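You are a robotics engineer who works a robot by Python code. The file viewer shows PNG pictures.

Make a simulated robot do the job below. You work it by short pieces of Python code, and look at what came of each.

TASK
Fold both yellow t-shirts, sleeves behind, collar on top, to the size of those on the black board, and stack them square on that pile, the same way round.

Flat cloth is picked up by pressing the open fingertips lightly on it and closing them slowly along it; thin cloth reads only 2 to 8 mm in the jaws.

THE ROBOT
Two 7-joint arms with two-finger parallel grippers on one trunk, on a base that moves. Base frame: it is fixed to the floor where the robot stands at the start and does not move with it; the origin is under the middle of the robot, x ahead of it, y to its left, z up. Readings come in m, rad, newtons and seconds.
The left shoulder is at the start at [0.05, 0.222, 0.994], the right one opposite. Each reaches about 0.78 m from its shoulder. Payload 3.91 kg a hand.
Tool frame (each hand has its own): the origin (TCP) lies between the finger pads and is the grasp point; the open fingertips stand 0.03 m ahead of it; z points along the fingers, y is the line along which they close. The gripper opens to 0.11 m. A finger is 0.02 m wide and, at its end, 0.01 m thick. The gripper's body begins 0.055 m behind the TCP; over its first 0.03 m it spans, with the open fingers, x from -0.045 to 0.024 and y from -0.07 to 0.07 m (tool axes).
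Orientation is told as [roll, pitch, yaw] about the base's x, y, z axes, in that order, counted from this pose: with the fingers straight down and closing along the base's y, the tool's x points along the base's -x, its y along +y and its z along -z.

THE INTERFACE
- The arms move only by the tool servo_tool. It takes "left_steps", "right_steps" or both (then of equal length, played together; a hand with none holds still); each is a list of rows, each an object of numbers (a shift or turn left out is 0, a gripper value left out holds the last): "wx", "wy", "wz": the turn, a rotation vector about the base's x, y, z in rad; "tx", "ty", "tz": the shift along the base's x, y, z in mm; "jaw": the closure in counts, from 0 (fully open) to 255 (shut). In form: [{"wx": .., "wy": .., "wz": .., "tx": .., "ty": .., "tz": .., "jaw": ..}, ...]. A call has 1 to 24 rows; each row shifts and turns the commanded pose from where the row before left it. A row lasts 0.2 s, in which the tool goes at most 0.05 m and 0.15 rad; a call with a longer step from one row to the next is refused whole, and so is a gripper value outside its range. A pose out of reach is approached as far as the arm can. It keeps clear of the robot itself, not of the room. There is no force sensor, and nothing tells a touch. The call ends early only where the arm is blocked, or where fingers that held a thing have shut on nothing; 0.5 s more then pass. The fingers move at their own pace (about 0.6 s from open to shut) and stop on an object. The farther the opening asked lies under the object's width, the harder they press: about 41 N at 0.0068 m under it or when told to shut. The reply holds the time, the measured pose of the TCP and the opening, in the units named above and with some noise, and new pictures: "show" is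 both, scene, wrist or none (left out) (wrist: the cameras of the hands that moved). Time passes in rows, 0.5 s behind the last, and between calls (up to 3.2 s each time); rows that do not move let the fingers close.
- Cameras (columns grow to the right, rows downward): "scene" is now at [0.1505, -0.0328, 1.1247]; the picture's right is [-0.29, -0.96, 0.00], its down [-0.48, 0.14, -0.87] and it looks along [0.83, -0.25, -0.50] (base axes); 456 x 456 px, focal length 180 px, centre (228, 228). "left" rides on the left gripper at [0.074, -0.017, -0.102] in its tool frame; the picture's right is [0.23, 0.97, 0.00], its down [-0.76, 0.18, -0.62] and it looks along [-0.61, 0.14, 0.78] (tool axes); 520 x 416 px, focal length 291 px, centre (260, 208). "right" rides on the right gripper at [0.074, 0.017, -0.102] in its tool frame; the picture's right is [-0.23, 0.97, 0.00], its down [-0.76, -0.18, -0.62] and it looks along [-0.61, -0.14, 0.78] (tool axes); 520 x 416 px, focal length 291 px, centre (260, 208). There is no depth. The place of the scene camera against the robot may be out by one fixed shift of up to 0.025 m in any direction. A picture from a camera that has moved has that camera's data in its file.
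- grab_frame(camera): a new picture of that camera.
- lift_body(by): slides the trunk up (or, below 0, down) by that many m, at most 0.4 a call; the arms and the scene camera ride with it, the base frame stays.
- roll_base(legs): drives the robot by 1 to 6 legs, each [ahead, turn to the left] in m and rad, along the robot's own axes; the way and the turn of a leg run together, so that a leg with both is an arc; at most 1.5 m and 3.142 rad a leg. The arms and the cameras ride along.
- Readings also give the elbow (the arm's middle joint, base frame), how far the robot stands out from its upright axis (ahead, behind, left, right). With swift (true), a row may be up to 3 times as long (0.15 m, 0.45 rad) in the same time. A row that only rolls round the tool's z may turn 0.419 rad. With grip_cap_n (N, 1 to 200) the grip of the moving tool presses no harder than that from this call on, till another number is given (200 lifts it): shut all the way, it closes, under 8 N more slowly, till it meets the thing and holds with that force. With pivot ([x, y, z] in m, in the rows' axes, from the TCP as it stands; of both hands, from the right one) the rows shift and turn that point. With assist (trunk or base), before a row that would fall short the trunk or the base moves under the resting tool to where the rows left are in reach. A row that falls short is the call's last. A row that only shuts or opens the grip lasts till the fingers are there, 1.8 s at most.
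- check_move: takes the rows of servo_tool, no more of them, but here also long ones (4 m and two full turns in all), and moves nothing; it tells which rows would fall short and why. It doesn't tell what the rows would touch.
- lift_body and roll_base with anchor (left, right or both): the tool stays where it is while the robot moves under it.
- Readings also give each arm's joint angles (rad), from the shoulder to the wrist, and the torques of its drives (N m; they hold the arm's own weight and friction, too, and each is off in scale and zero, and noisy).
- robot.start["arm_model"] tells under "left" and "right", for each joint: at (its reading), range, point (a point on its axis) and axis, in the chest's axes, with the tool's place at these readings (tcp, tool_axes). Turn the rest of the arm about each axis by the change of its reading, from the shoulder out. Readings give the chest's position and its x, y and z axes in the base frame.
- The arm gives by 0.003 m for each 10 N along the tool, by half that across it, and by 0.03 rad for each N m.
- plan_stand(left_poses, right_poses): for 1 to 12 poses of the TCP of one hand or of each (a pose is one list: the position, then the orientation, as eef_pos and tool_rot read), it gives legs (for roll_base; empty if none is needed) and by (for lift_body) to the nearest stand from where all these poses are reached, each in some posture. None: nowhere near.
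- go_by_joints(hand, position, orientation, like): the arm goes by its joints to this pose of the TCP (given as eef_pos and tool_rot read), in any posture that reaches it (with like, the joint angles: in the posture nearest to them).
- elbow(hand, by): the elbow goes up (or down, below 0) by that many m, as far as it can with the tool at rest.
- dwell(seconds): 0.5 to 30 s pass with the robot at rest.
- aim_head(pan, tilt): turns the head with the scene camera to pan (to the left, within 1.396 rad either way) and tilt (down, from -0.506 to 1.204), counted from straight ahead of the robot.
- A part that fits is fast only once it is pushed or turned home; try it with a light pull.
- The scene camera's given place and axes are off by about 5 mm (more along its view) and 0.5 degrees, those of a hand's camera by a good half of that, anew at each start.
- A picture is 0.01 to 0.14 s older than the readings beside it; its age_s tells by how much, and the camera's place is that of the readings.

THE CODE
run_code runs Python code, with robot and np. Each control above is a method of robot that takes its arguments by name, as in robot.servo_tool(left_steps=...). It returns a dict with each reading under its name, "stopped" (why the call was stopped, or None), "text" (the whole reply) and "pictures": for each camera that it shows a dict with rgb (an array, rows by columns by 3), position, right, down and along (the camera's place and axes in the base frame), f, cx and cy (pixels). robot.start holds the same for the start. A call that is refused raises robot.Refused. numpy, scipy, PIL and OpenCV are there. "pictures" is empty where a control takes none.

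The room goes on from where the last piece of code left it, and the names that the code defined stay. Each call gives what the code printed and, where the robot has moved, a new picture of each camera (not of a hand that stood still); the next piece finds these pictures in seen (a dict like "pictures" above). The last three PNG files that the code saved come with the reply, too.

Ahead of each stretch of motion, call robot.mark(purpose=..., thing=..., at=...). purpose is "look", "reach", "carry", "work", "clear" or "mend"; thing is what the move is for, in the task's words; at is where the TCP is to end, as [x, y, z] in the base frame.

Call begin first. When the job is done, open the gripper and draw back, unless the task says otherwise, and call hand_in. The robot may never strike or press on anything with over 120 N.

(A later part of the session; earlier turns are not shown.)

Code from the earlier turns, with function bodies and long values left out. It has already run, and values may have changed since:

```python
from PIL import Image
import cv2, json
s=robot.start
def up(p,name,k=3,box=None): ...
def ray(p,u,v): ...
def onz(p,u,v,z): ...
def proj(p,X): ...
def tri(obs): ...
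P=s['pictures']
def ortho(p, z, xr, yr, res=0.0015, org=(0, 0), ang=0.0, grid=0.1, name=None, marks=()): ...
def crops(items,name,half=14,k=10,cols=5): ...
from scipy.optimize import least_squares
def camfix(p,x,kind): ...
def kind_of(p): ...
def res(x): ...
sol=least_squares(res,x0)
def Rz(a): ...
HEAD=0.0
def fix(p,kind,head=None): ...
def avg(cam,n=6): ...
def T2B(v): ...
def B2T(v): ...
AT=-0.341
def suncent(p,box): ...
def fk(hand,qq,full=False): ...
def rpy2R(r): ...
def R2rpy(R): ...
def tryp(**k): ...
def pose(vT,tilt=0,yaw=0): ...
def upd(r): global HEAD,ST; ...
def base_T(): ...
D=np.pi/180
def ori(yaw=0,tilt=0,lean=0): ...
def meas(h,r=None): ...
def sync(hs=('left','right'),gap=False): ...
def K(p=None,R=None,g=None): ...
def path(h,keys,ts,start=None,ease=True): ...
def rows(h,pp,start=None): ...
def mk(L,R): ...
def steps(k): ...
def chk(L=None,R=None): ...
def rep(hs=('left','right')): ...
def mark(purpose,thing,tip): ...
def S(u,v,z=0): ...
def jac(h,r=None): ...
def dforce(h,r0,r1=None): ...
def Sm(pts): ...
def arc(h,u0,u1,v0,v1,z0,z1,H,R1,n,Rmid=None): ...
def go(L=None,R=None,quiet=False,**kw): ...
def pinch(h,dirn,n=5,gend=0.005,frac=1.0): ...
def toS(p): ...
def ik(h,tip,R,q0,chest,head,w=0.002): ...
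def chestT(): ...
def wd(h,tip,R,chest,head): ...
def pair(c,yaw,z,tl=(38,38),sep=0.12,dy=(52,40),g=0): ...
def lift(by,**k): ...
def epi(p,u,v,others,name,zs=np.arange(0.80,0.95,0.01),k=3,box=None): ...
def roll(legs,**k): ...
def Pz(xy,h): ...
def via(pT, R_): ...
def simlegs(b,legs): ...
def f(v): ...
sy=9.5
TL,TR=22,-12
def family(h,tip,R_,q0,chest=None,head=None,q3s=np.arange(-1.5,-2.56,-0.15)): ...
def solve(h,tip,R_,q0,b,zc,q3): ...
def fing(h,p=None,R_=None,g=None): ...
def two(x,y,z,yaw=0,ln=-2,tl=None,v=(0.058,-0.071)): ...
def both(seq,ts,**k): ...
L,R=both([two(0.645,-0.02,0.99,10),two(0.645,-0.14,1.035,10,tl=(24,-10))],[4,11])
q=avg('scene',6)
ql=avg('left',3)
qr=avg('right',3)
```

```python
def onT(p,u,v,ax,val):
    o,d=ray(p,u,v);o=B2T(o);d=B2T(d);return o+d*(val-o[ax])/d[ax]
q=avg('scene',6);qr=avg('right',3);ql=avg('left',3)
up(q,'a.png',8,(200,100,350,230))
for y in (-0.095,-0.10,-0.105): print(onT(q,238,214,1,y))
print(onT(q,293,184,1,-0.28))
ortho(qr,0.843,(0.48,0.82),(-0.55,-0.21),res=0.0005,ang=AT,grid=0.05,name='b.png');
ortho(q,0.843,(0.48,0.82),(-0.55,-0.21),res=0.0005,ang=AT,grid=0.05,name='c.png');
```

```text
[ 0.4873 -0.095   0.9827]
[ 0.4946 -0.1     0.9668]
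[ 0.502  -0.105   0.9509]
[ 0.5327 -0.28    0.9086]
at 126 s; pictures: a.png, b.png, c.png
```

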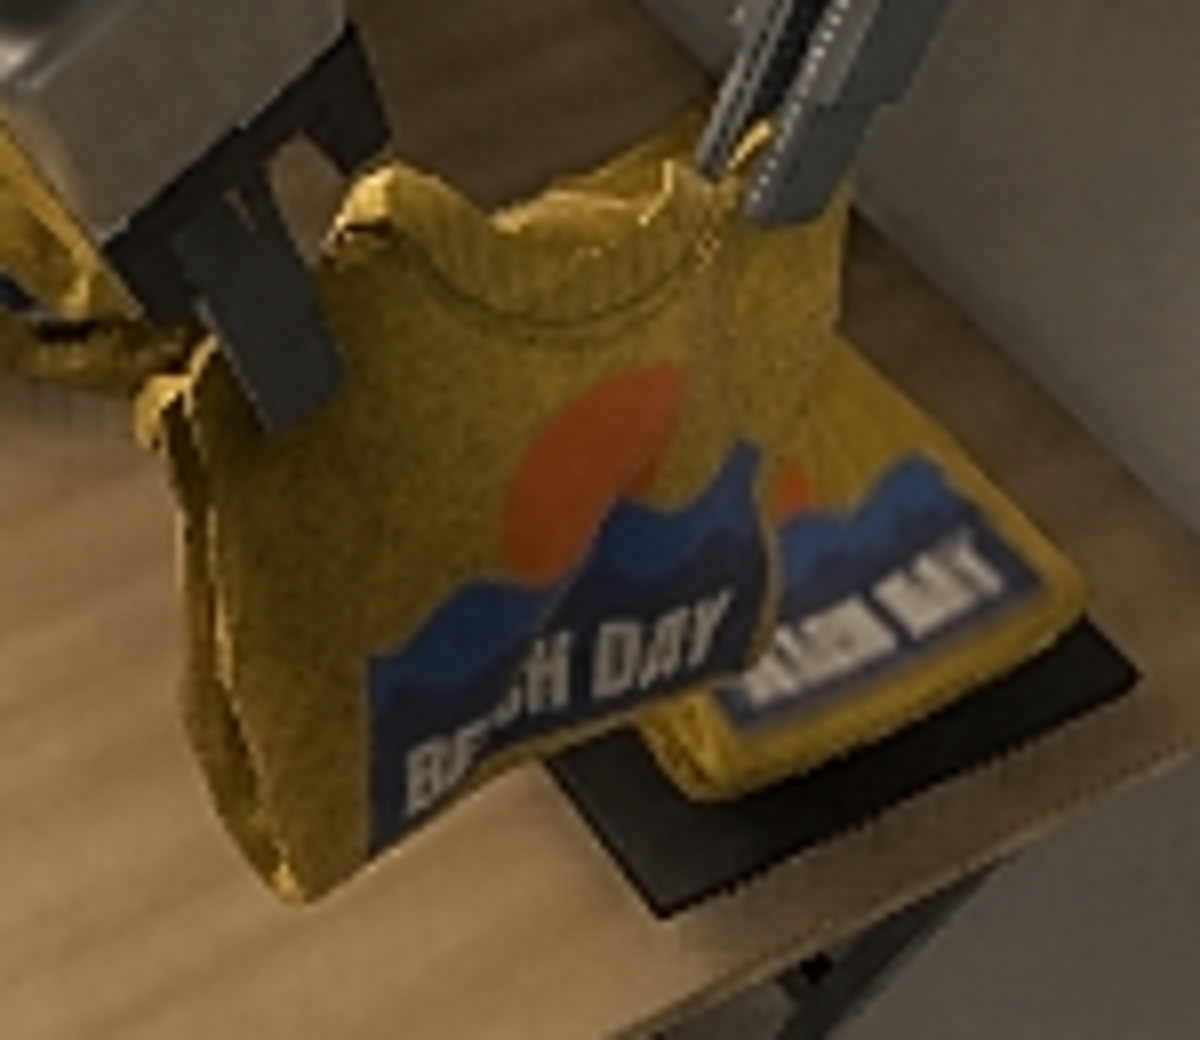

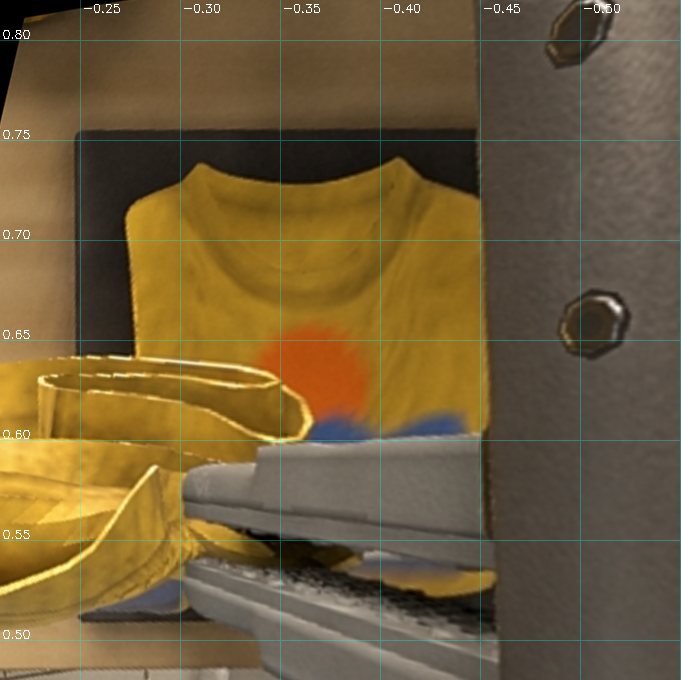

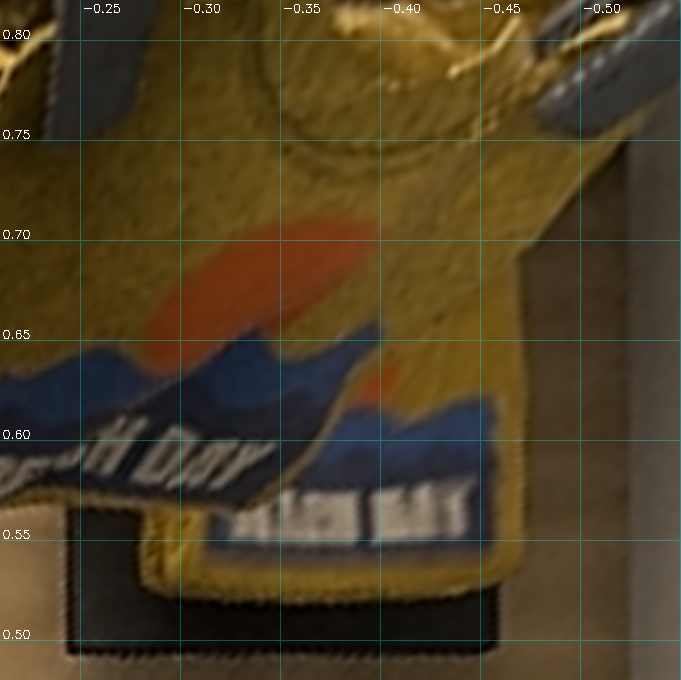

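```python
def overlay(p,pts,name,k,box):
    im=np.array(Image.fromarray(p['rgb']).crop(box).resize(((box[2]-box[0])*k,(box[3]-box[1])*k),Image.BICUBIC))
    for X in pts:
        a=(proj(p,T2B(X))-box[:2])*k
        if np.all(np.abs(a)<1e4): cv2.drawMarker(im,(int(a[0]),int(a[1])),(255,0,0),0,9,1)
    Image.fromarray(im).save(name)
def fm(h): m=meas(h);return sum(fing(h,*m),[])
overlay(q,fm('left')+fm('right'),'a.png',12,(210,95,320,170))
overlay(qr,fm('right'),'b.png',8,(200,110,320,200))
overlay(ql,fm('left'),'c.png',8,(200,110,320,200))
```

```text
at 126 s; pictures: a.png, b.png, c.png
```

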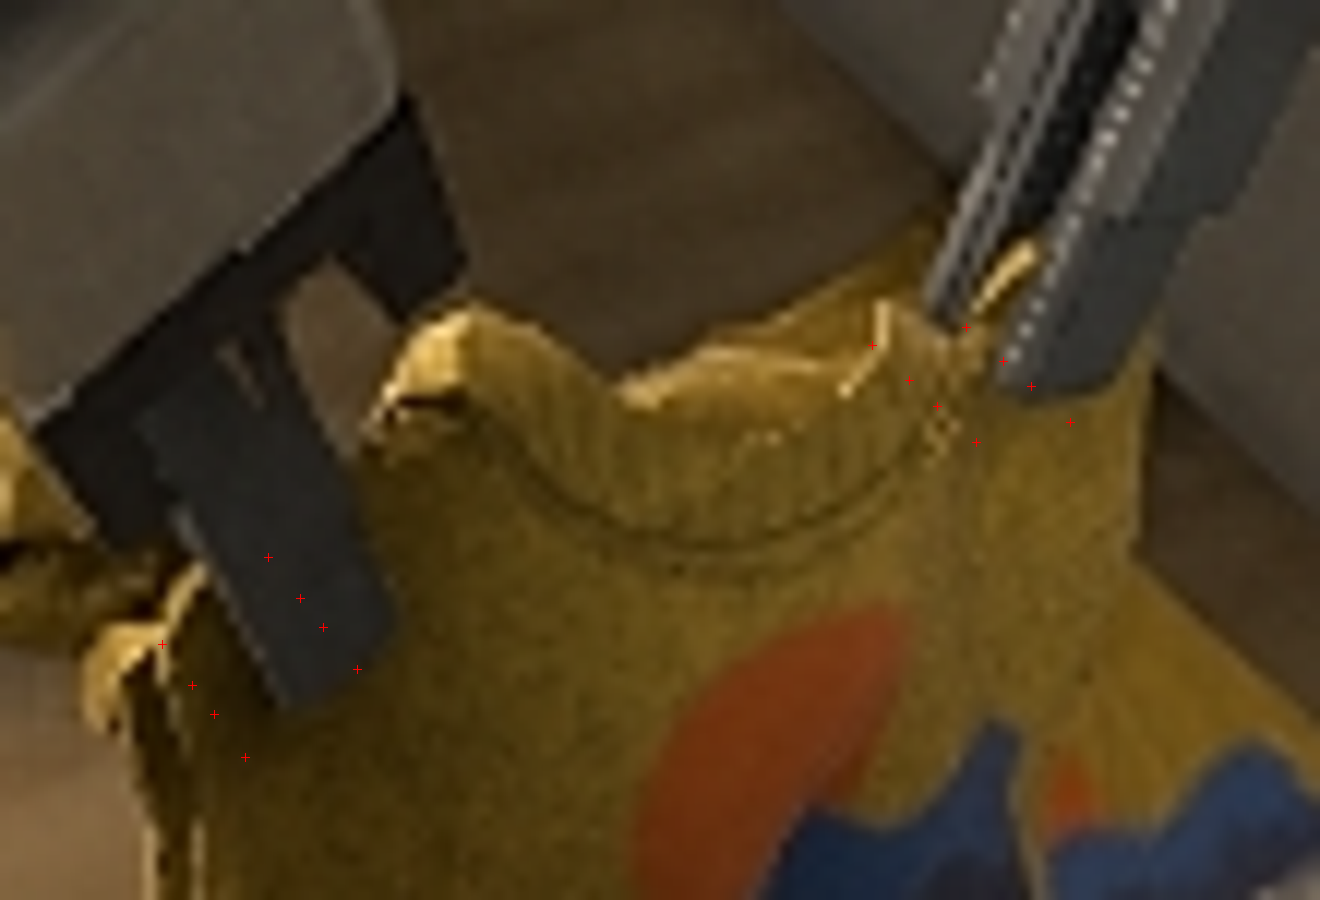

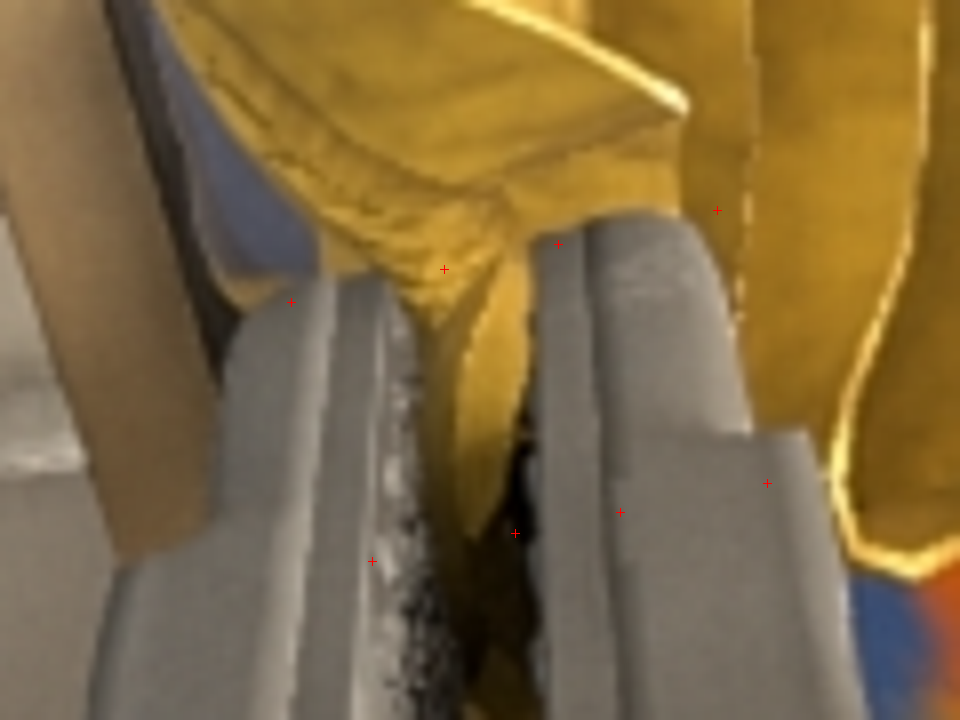

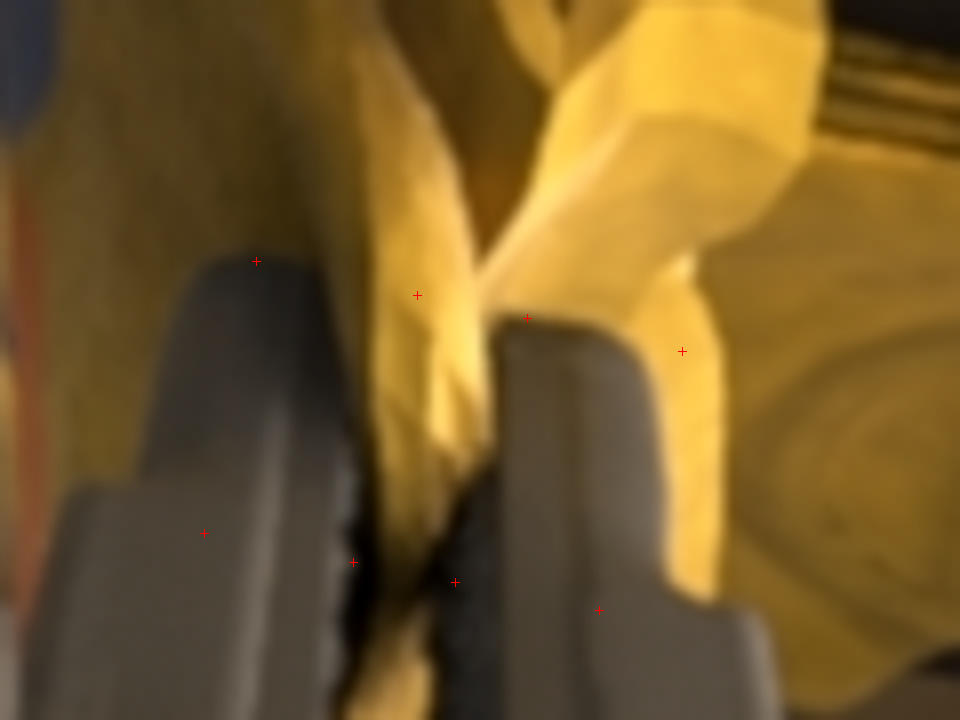

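```python
rawS=robot.grab_frame(camera='scene')['pictures']['scene'];rawR=robot.grab_frame(camera='right')['pictures']['right'];rawL=robot.grab_frame(camera='left')['pictures']['left']
FT=[]
for h,pts in (('right',[(-1,1,153.2,165.2),(-1,-1,168,194),(1,1,374.8,116.4),(1,-1,374.8,154)]),('left',[(-1,1,134.4,122),(-1,-1,136.4,157.2),(1,1,358.8,170.4),(1,-1,344.4,198.4)])):
    Rm=rpy2R(s[h+'_tool_rot']);tp=np.array(s[h+'_eef_pos'])
    for sy_,sx,u,v in pts: FT.append((P[h],h,0.0,tp+Rm@[0.01*sx,0.055*sy_,0.03],u,v,1.0))
for h,u,v in (('left',238.3,150.8),('right',298.1,127.8)):
    m=meas(h);FT.append((rawS,'scene',HEAD,T2B(m[0]-m[1][:,1]*(m[2]/2+0.006)),u,v,0.7))
def cf(p,c,kind,head):
    x=c.copy()
    if kind=='scene': x[0:3]=Rz(head)@x[0:3]
    return camfix(p,x,kind)
crops([(rawR,448,47.5),(rawS,285,213.5),(rawS,342,185),(rawL,392,109)],'a.png',cols=4)
def res2(x):
    out=[res(x[:30])]
    for p_,k,hd,X,u,v,sg in FT: out.append((proj(cf(p_,x[:21],k,hd),X)-[u,v])/sg)
    out.append((proj(cf(rawS,x[:21],'scene',HEAD),np.r_[x[28:30],x[21]])-[283.3,214.3])/1.0)
    return np.concatenate(out)
so=least_squares(res2,sol.x);print(so.x,so.cost);print(np.round(so.fun[-22:],1))
CAL=so.x[:21].copy()
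q=avg('scene',6);qr=avg('right',3)
ortho(qr,0.843,(0.48,0.82),(-0.55,-0.21),res=0.0005,ang=AT,grid=0.05,name='b.png');
ortho(q,0.843,(0.48,0.82),(-0.55,-0.21),res=0.0005,ang=AT,grid=0.05,name='c.png');
```

```text
[ 0.0097  0.0171 -0.0077 -0.0049  0.002   0.0061  0.0119  0.0066 -0.0013
  0.0053 -0.001   0.0045  0.0015  0.0042 -0.0007 -0.0018  0.0013  0.0043
  0.0019 -0.0014 -0.0006  0.7966  0.62    0.3418  0.678   0.2022  0.5387
 -0.0988  0.3901 -0.4103] 36.910038347889646
[-0.2 -1.   1.3  1.1 -0.4 -0.2 -0.8  0.4  0.9 -1.1  0.   1.7  0.3 -1.3
 -1.2  1.3 -1.   0.2 -0.7  0.3 -1.9  3. ]
at 126 s; pictures: a.png, b.png, c.png
```

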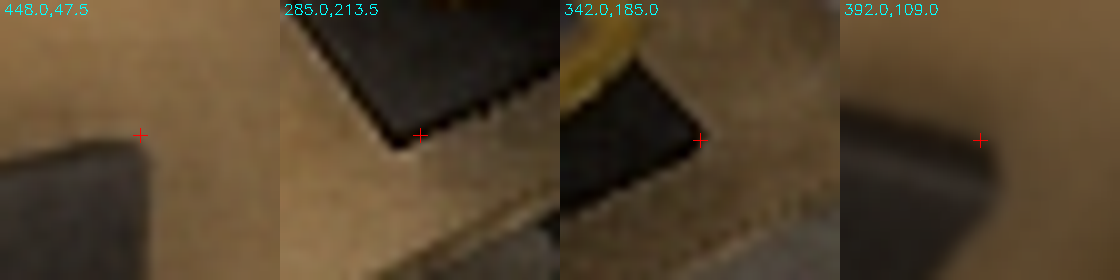

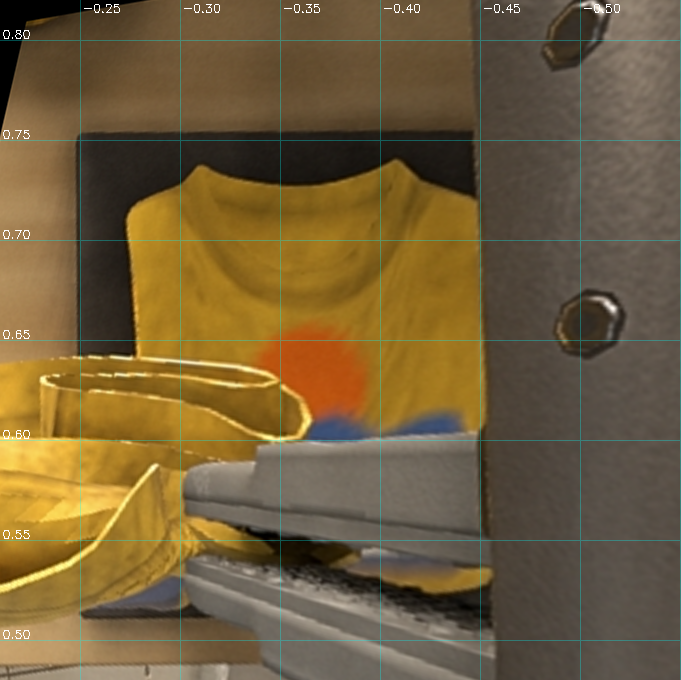

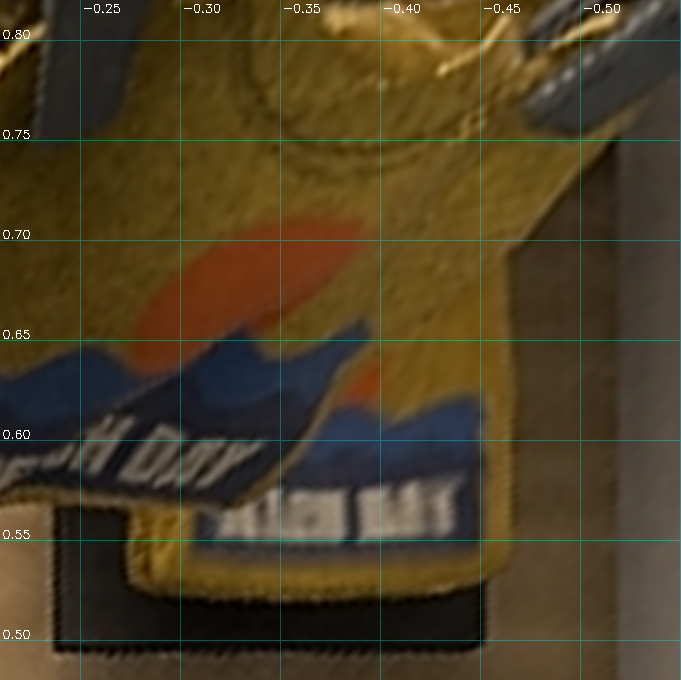

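```python
def res2(x):
    out=[res(x[:30]),[(x[21]-0.8015)/0.0005]]
    for p_,k,hd,X,u,v,sg in FT: out.append((proj(cf(p_,x[:21],k,hd),X)-[u,v])/sg)
    out.append((proj(cf(rawS,x[:21],'scene',FT[-1][2]),np.r_[x[28:30],x[21]])-[282,215.7])/1.0)
    return np.concatenate(out)
so=least_squares(res2,so.x);print(so.x,so.cost);CAL=so.x[:21].copy()
def elbows(h,pp,step=2):
    qq=np.array(ST[h+'_joint angles']);out=[]
    for p_,R_,g in pp[step-1::step]:
        qq,e,pts=ik(h,p_,R_,qq,chestT(),base_T()[2]);out.append((round(e,3),round(pts[3][1],3),round(pts[5][1],3),round(qq[3],2)))
    print(h,[tuple(map(float,o)) for o in out])
YP=-0.363;tl=(26,-7)
L,R=both([two(0.57,-0.30,1.035,1,tl=tl),two(0.562,YP,1.02,1,tl=tl),two(0.567,YP,0.994,1,tl=tl),two(0.60,YP,0.968,1,0,tl=tl)],[5,9,12,15])
L2,R2=both([two(0.645,YP,0.925,1,3,tl=tl),two(0.675,YP,0.885,1,5,tl=tl),two(0.683,YP,0.859,1,6,tl=tl)],[3,6,9])
chk(L,R);elbows('right',R)
chk([L[4],L[8],L[-1],L2[2],L2[-1],(np.array([0.745,YP+0.058,0.86]),ori(-89,26,26),0)],[R[4],R[8],R[-1],R2[2],R2[-1],(np.array([0.745,YP-0.071,0.86]),ori(-89,-7,26),0)])
```

```text
[ 0.0091  0.018  -0.0064 -0.0038  0.0017  0.0074  0.0121  0.0057 -0.0004
  0.0057 -0.0005  0.0043  0.0045  0.0019 -0.0003 -0.0024  0.0016  0.0041
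  0.0036  0.0018  0.0003  0.801   0.6169  0.3393  0.6742  0.2011  0.5361
 -0.0979  0.3882 -0.4059] 36.1823685134527
{'left_steps': (np.float64(25.9), np.float64(0.016), 15), 'right_steps': (np.float64(25.7), np.float64(0.016), 15)}
every row is in reach
right [(0.0, -0.438, -0.331, 1.61), (0.0, -0.447, -0.377, 1.54), (0.0, -0.453, -0.418, 1.46), (0.0, -0.457, -0.454, 1.37), (0.0, -0.458, -0.461, 1.36), (0.0, -0.457, -0.461, 1.34), (0.0, -0.45, -0.461, 1.25)]
{'left_steps': (np.float64(110.7), np.float64(0.349), 6), 'right_steps': (np.float64(109.9), np.float64(0.349), 6)}
every row is in reach
at 126 s; pictures: scene
```

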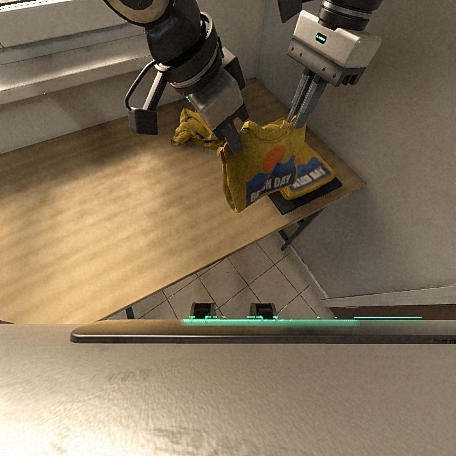

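```python
mark('carry','folded t-shirt onto the pile',(0.683,YP,0.859))
go(L,R)
q=avg('scene',6);ql=avg('left',3);qr=avg('right',3)
up(q,'a.png',8,(240,100,390,230))
ortho(q,0.85,(0.48,0.82),(-0.55,-0.21),res=0.0005,ang=AT,grid=0.05,name='c.png');
```

```text
t 129.7 chest [0.2386, -0.0432, 1.206]
left tip [ 0.5989 -0.3052  0.9678] err mm [-0.  -0.2 -0.2] rot err 0.003 gap 0.007 q [1.702, 0.028, -1.874, 1.4, 1.613, -0.867, 0.321] tq [15.4, 0.18, 7.11, -0.24, -0.08, 0.36, -0.08] elbow [0.644 0.066 1.239]
right tip [ 0.5998 -0.4335  0.968 ] err mm [-0.4  0.6  0. ] rot err 0.004 gap 0.0073 q [1.67, 0.684, -1.819, 1.206, -1.309, 1.431, -1.583] tq [10.26, -1.06, 3.21, -0.54, 0.09, -0.25, 0.14] elbow [ 0.315 -0.446  1.225]
at 130 s; pictures: scene, right, left, a.png, c.png
```

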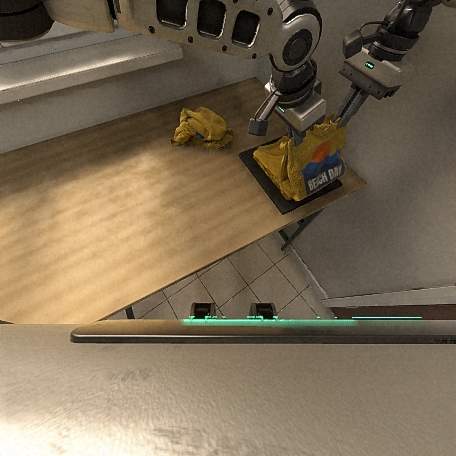

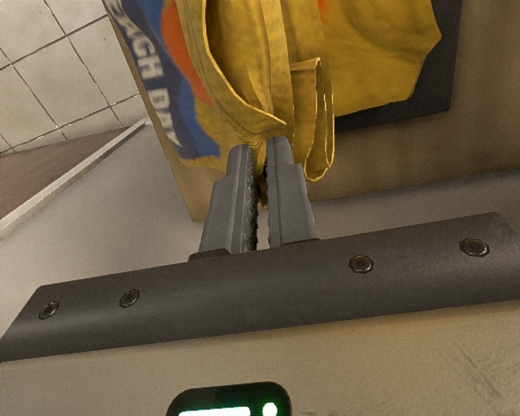

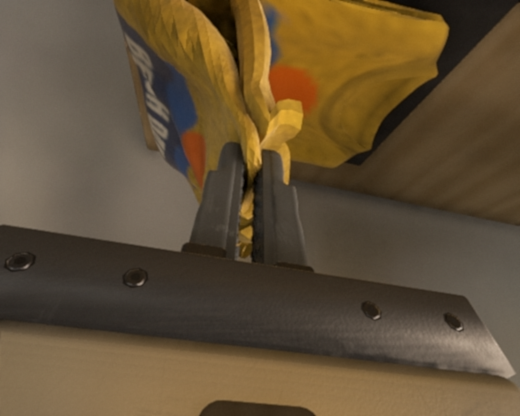

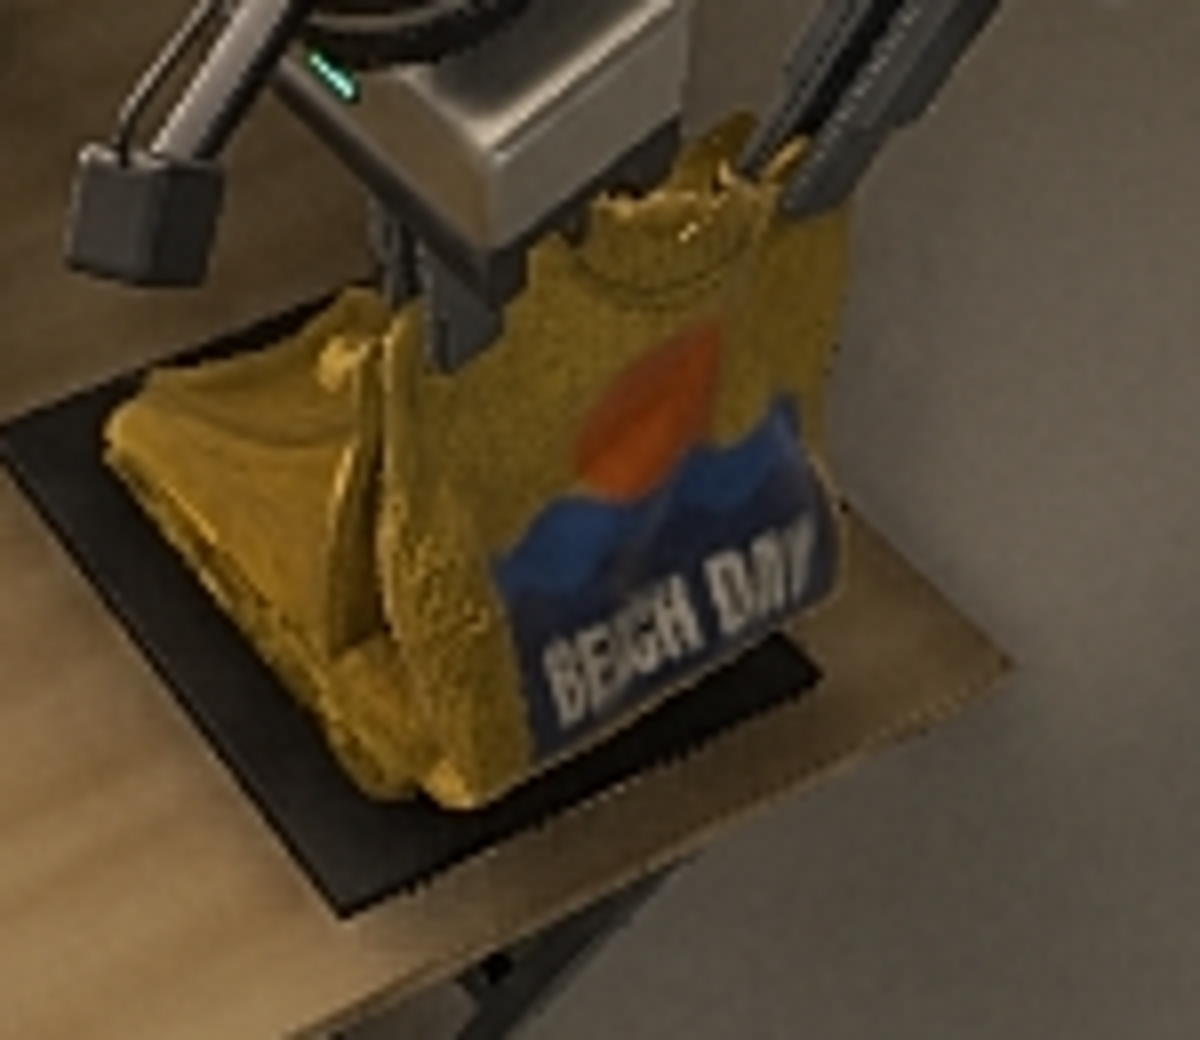

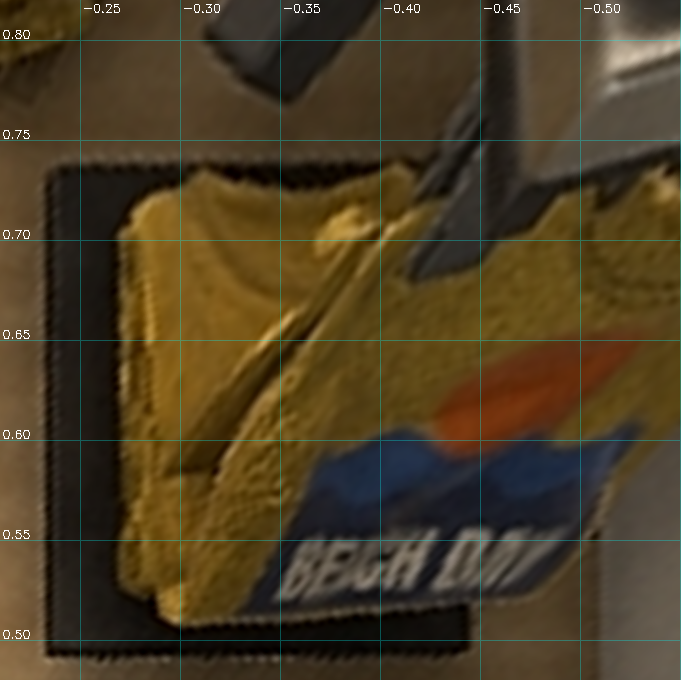

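```python
L2,R2=both([two(0.645,YP,0.93,1,3,tl=tl),two(0.675,YP+0.001,0.89,1,5,tl=tl),two(0.684,YP+0.001,0.861,1,6,tl=tl)],[3,6,9])
go(L2,R2)
q=avg('scene',6);ql=avg('left',3);qr=avg('right',3)
up(q,'a.png',8,(230,110,380,230))
ortho(qr,0.86,(0.48,0.82),(-0.55,-0.21),res=0.0005,ang=AT,grid=0.05,name='b.png');
ortho(q,0.86,(0.48,0.82),(-0.55,-0.21),res=0.0005,ang=AT,grid=0.05,name='c.png');
```

```text
t 132.1 chest [0.2386, -0.0431, 1.2062]
left tip [ 0.683  -0.3042  0.8612] err mm [ 0.1 -0.2  0.2] rot err 0.007 gap 0.007 q [1.466, -0.003, -1.969, 1.075, 1.524, -0.717, 0.068] tq [16.22, -0.17, 5.93, 0.25, -0.09, 0.29, -0.1] elbow [0.639 0.059 1.167]
right tip [ 0.6835 -0.4329  0.8612] err mm [-0.7  0.1  0.2] rot err 0.004 gap 0.0073 q [1.401, 0.342, -1.766, 0.616, -1.307, 1.225, -1.843] tq [11.29, -1.04, 1.97, -0.83, 0.13, -0.38, 0.02] elbow [ 0.393 -0.384  1.154]
at 133 s; pictures: scene, right, left, a.png, b.png, c.png
```

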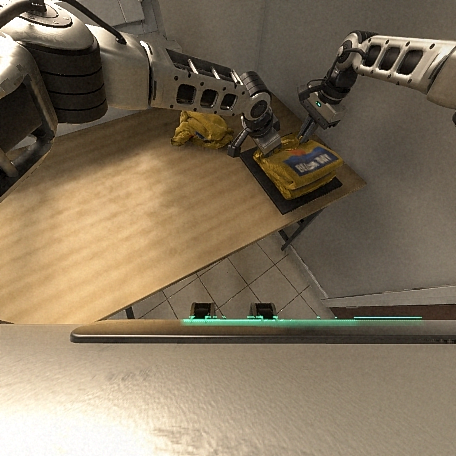

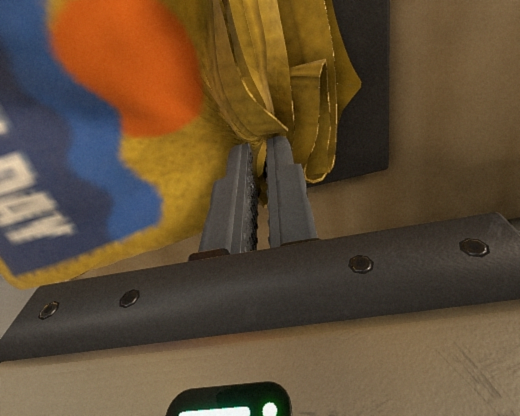

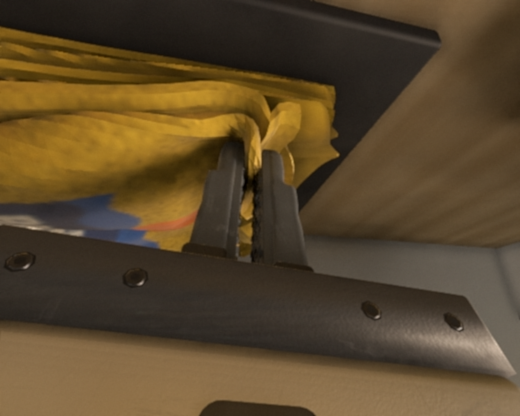

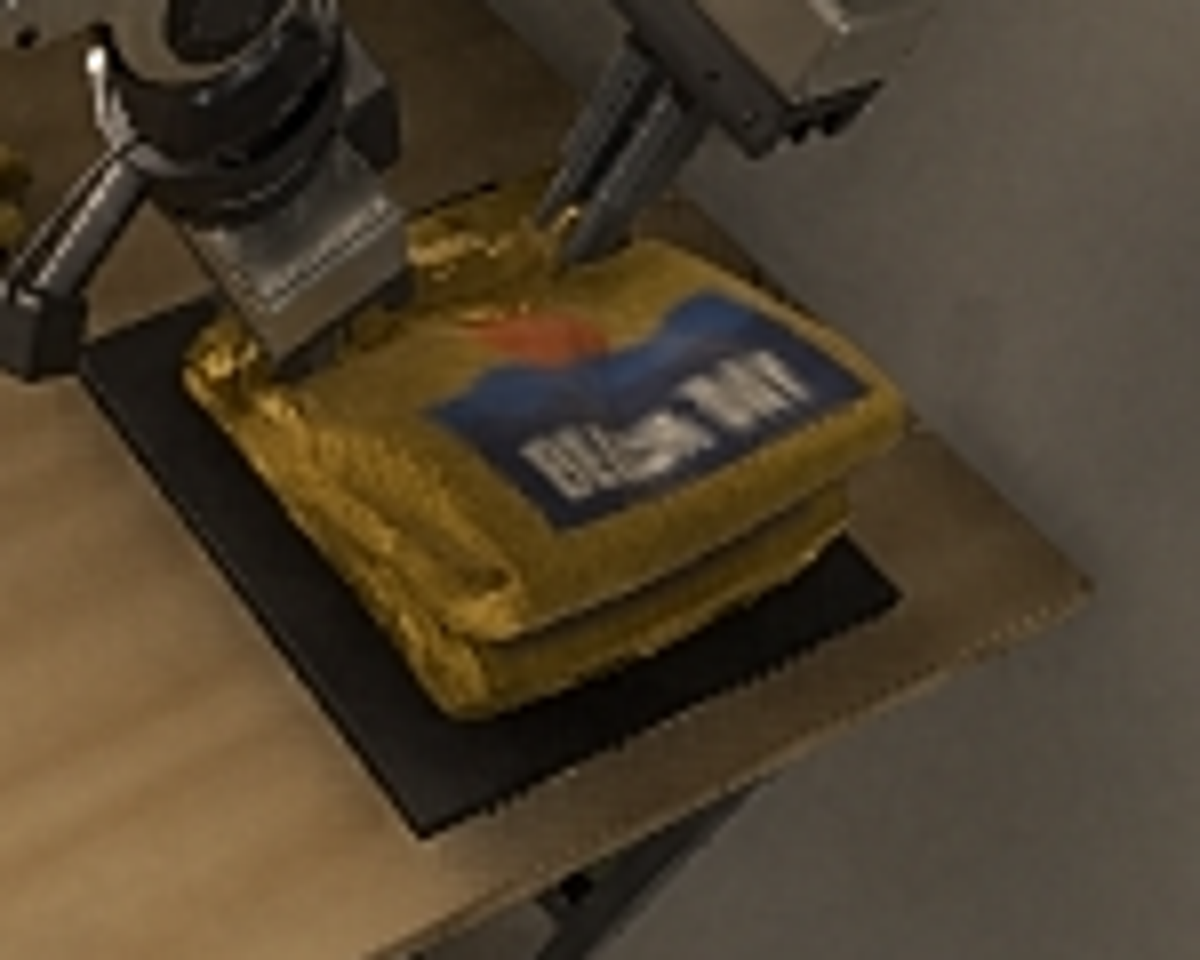

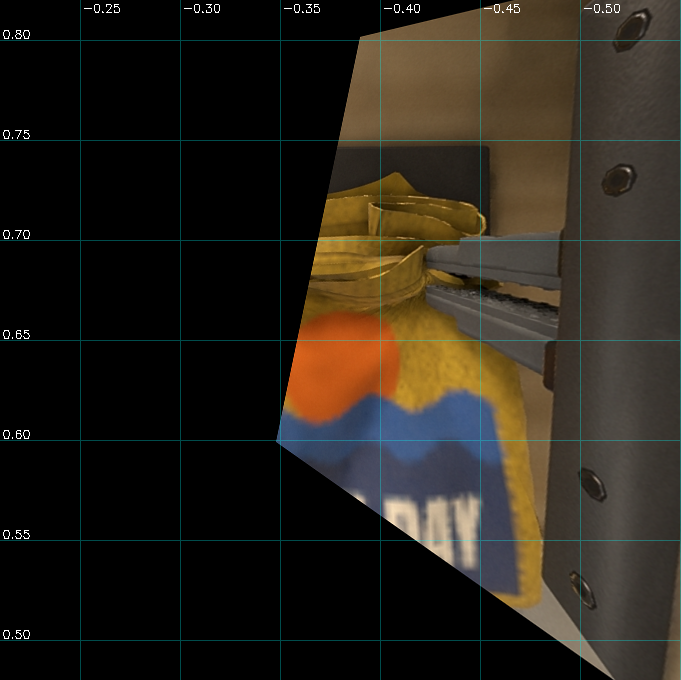

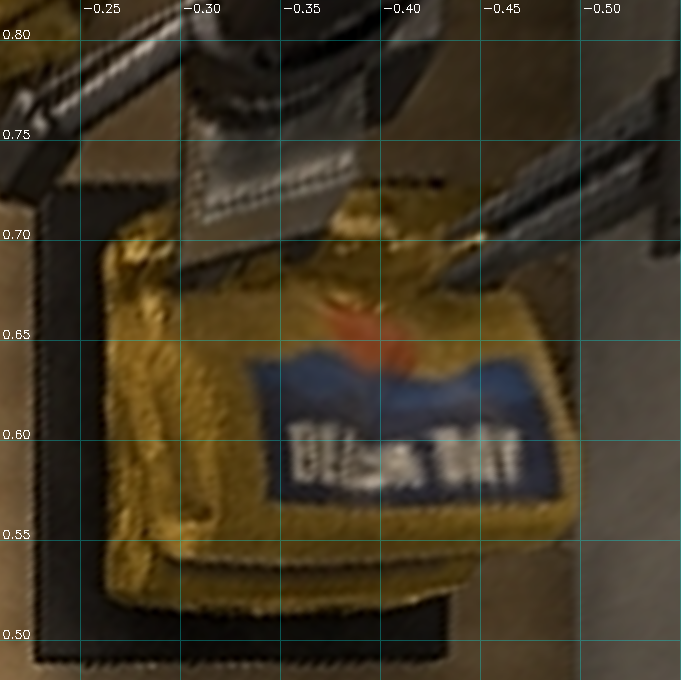

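```python
for nm,o in (('print near right',[(qr,13,276),(q,338.3,159.4)]),('print far right',[(qr,163,222),(q,324,148)]),('Y of DAY',[(qr,72,232),(q,329,155.5)])):
    X,e=tri(o);print(nm,B2T(X),np.round(e,4))
ortho(ql,0.85,(0.55,0.8),(-0.4,-0.2),res=0.0003,ang=AT,grid=0.02,name='a.png');
up(ql,'b.png',3,(0,0,450,260))
crops([(qr,13,276),(q,338.3,159.4),(qr,163,222),(q,324,148)],'c.png',cols=4)
```

```text
print near right [ 0.5543 -0.451   0.889 ] [0.0006 0.0006]
print far right [ 0.6201 -0.4574  0.8705] [0.0074 0.0074]
Y of DAY [ 0.583  -0.4431  0.8802] [0.0041 0.0041]
at 133 s; pictures: a.png, b.png, c.png
```

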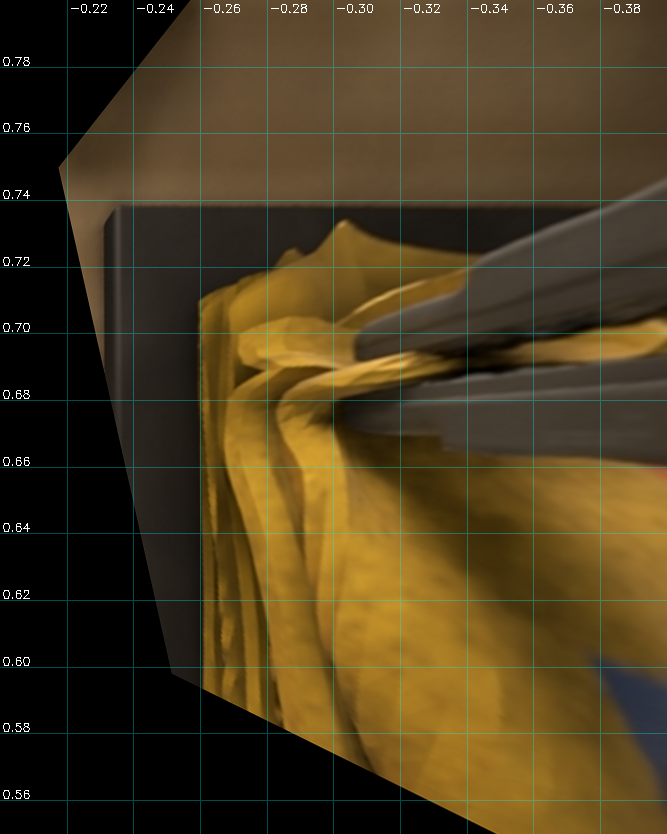

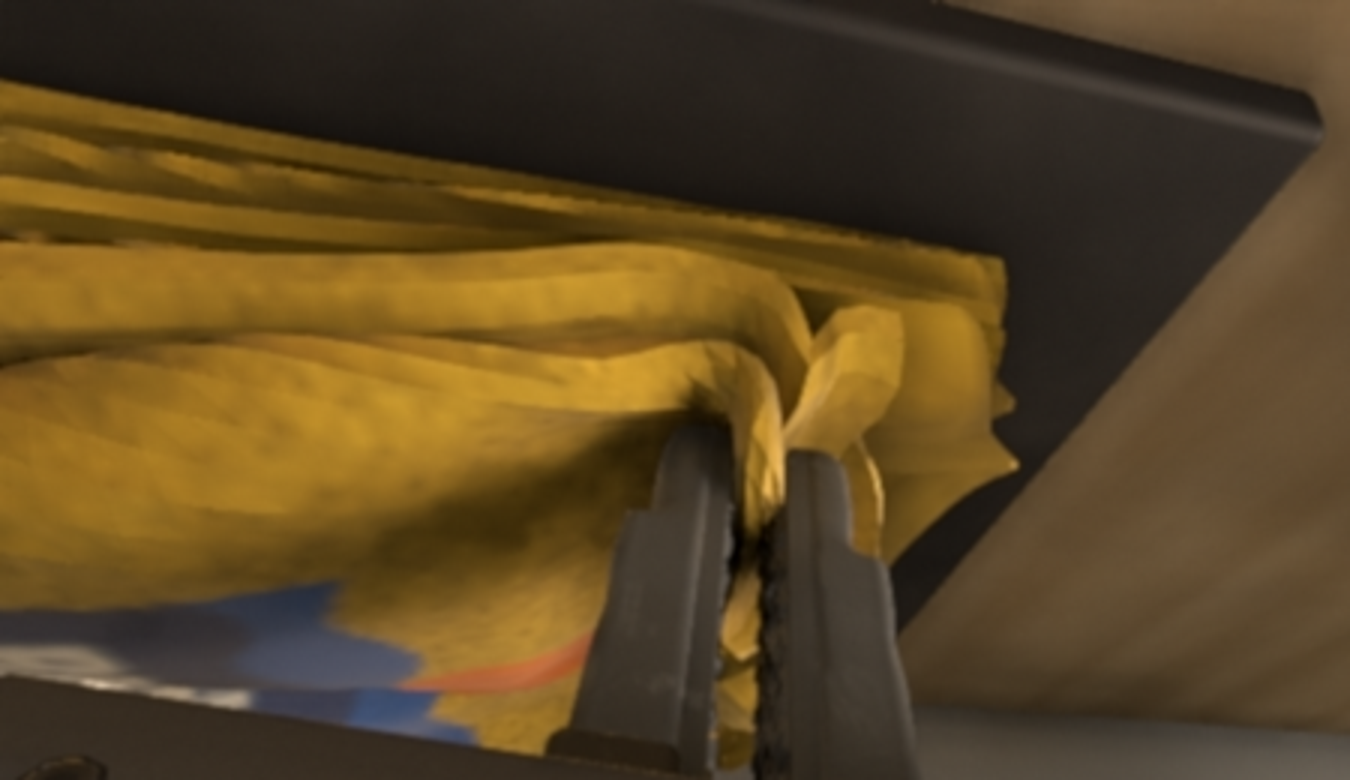

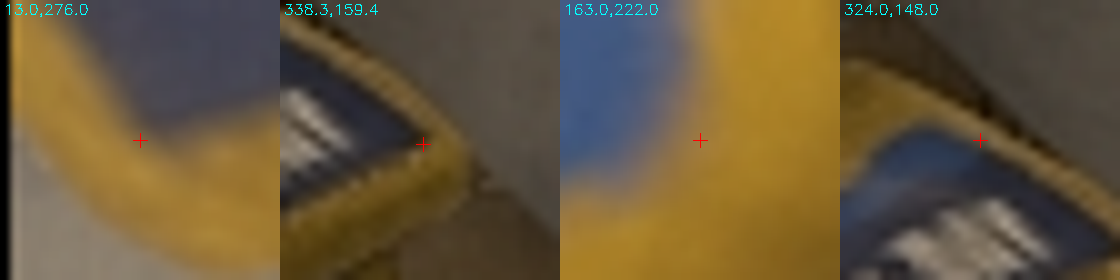

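```python
def two_g(x,z,ln,g,dy=0):
    a,b_=two(x,YP+0.001,z,1,ln,tl=tl,v=(0.058+dy,-0.071));return (a[0]+[0,0,0.002],a[1],g),(b_[0],b_[1],g)
L,R=both([two_g(0.683,0.856,4,0.0),two_g(0.686,0.856,4,0.016),two_g(0.700,0.857,6,0.045),two_g(0.752,0.865,25,0.045),two_g(0.745,0.90,25,0.045),two_g(0.69,0.93,12,0.06)],[1,2,6,13,16,20])
chk(L,R)
mark('clear','collar end of the stacked t-shirt',L[-1][0])
go(L,R)
q=avg('scene',6);ql=avg('left',3);qr=avg('right',3)
up(q,'a.png',8,(230,110,380,230))
ortho(qr,0.865,(0.48,0.82),(-0.55,-0.21),res=0.0005,ang=AT,grid=0.05,name='b.png');
ortho(q,0.865,(0.48,0.82),(-0.55,-0.21),res=0.0005,ang=AT,grid=0.05,name='c.png');
```

```text
{'left_steps': (np.float64(18.0), np.float64(0.076), 20), 'right_steps': (np.float64(17.9), np.float64(0.076), 20)}
every row is in reach
t 139.9 chest [0.2387, -0.0432, 1.2063]
left tip [ 0.6885 -0.3041  0.9322] err mm [-0.5 -0.1  0.2] rot err 0.003 gap 0.0605 q [1.649, 0.017, -1.983, 1.229, 1.482, -0.794, 0.206] tq [15.7, 0.91, 6.72, -0.82, -0.17, 0.42, -0.12] elbow [0.645 0.064 1.222]
right tip [ 0.689  -0.4336  0.93  ] err mm [-1.2 -0.6 -0. ] rot err 0.003 gap 0.0594 q [1.557, 0.492, -1.81, 0.895, -1.267, 1.182, -1.735] tq [11.21, -1.25, 3.22, -0.86, 0.31, -0.34, 0.05] elbow [ 0.364 -0.416  1.198]
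at 140 s; pictures: scene, right, left, a.png, b.png, c.png
```

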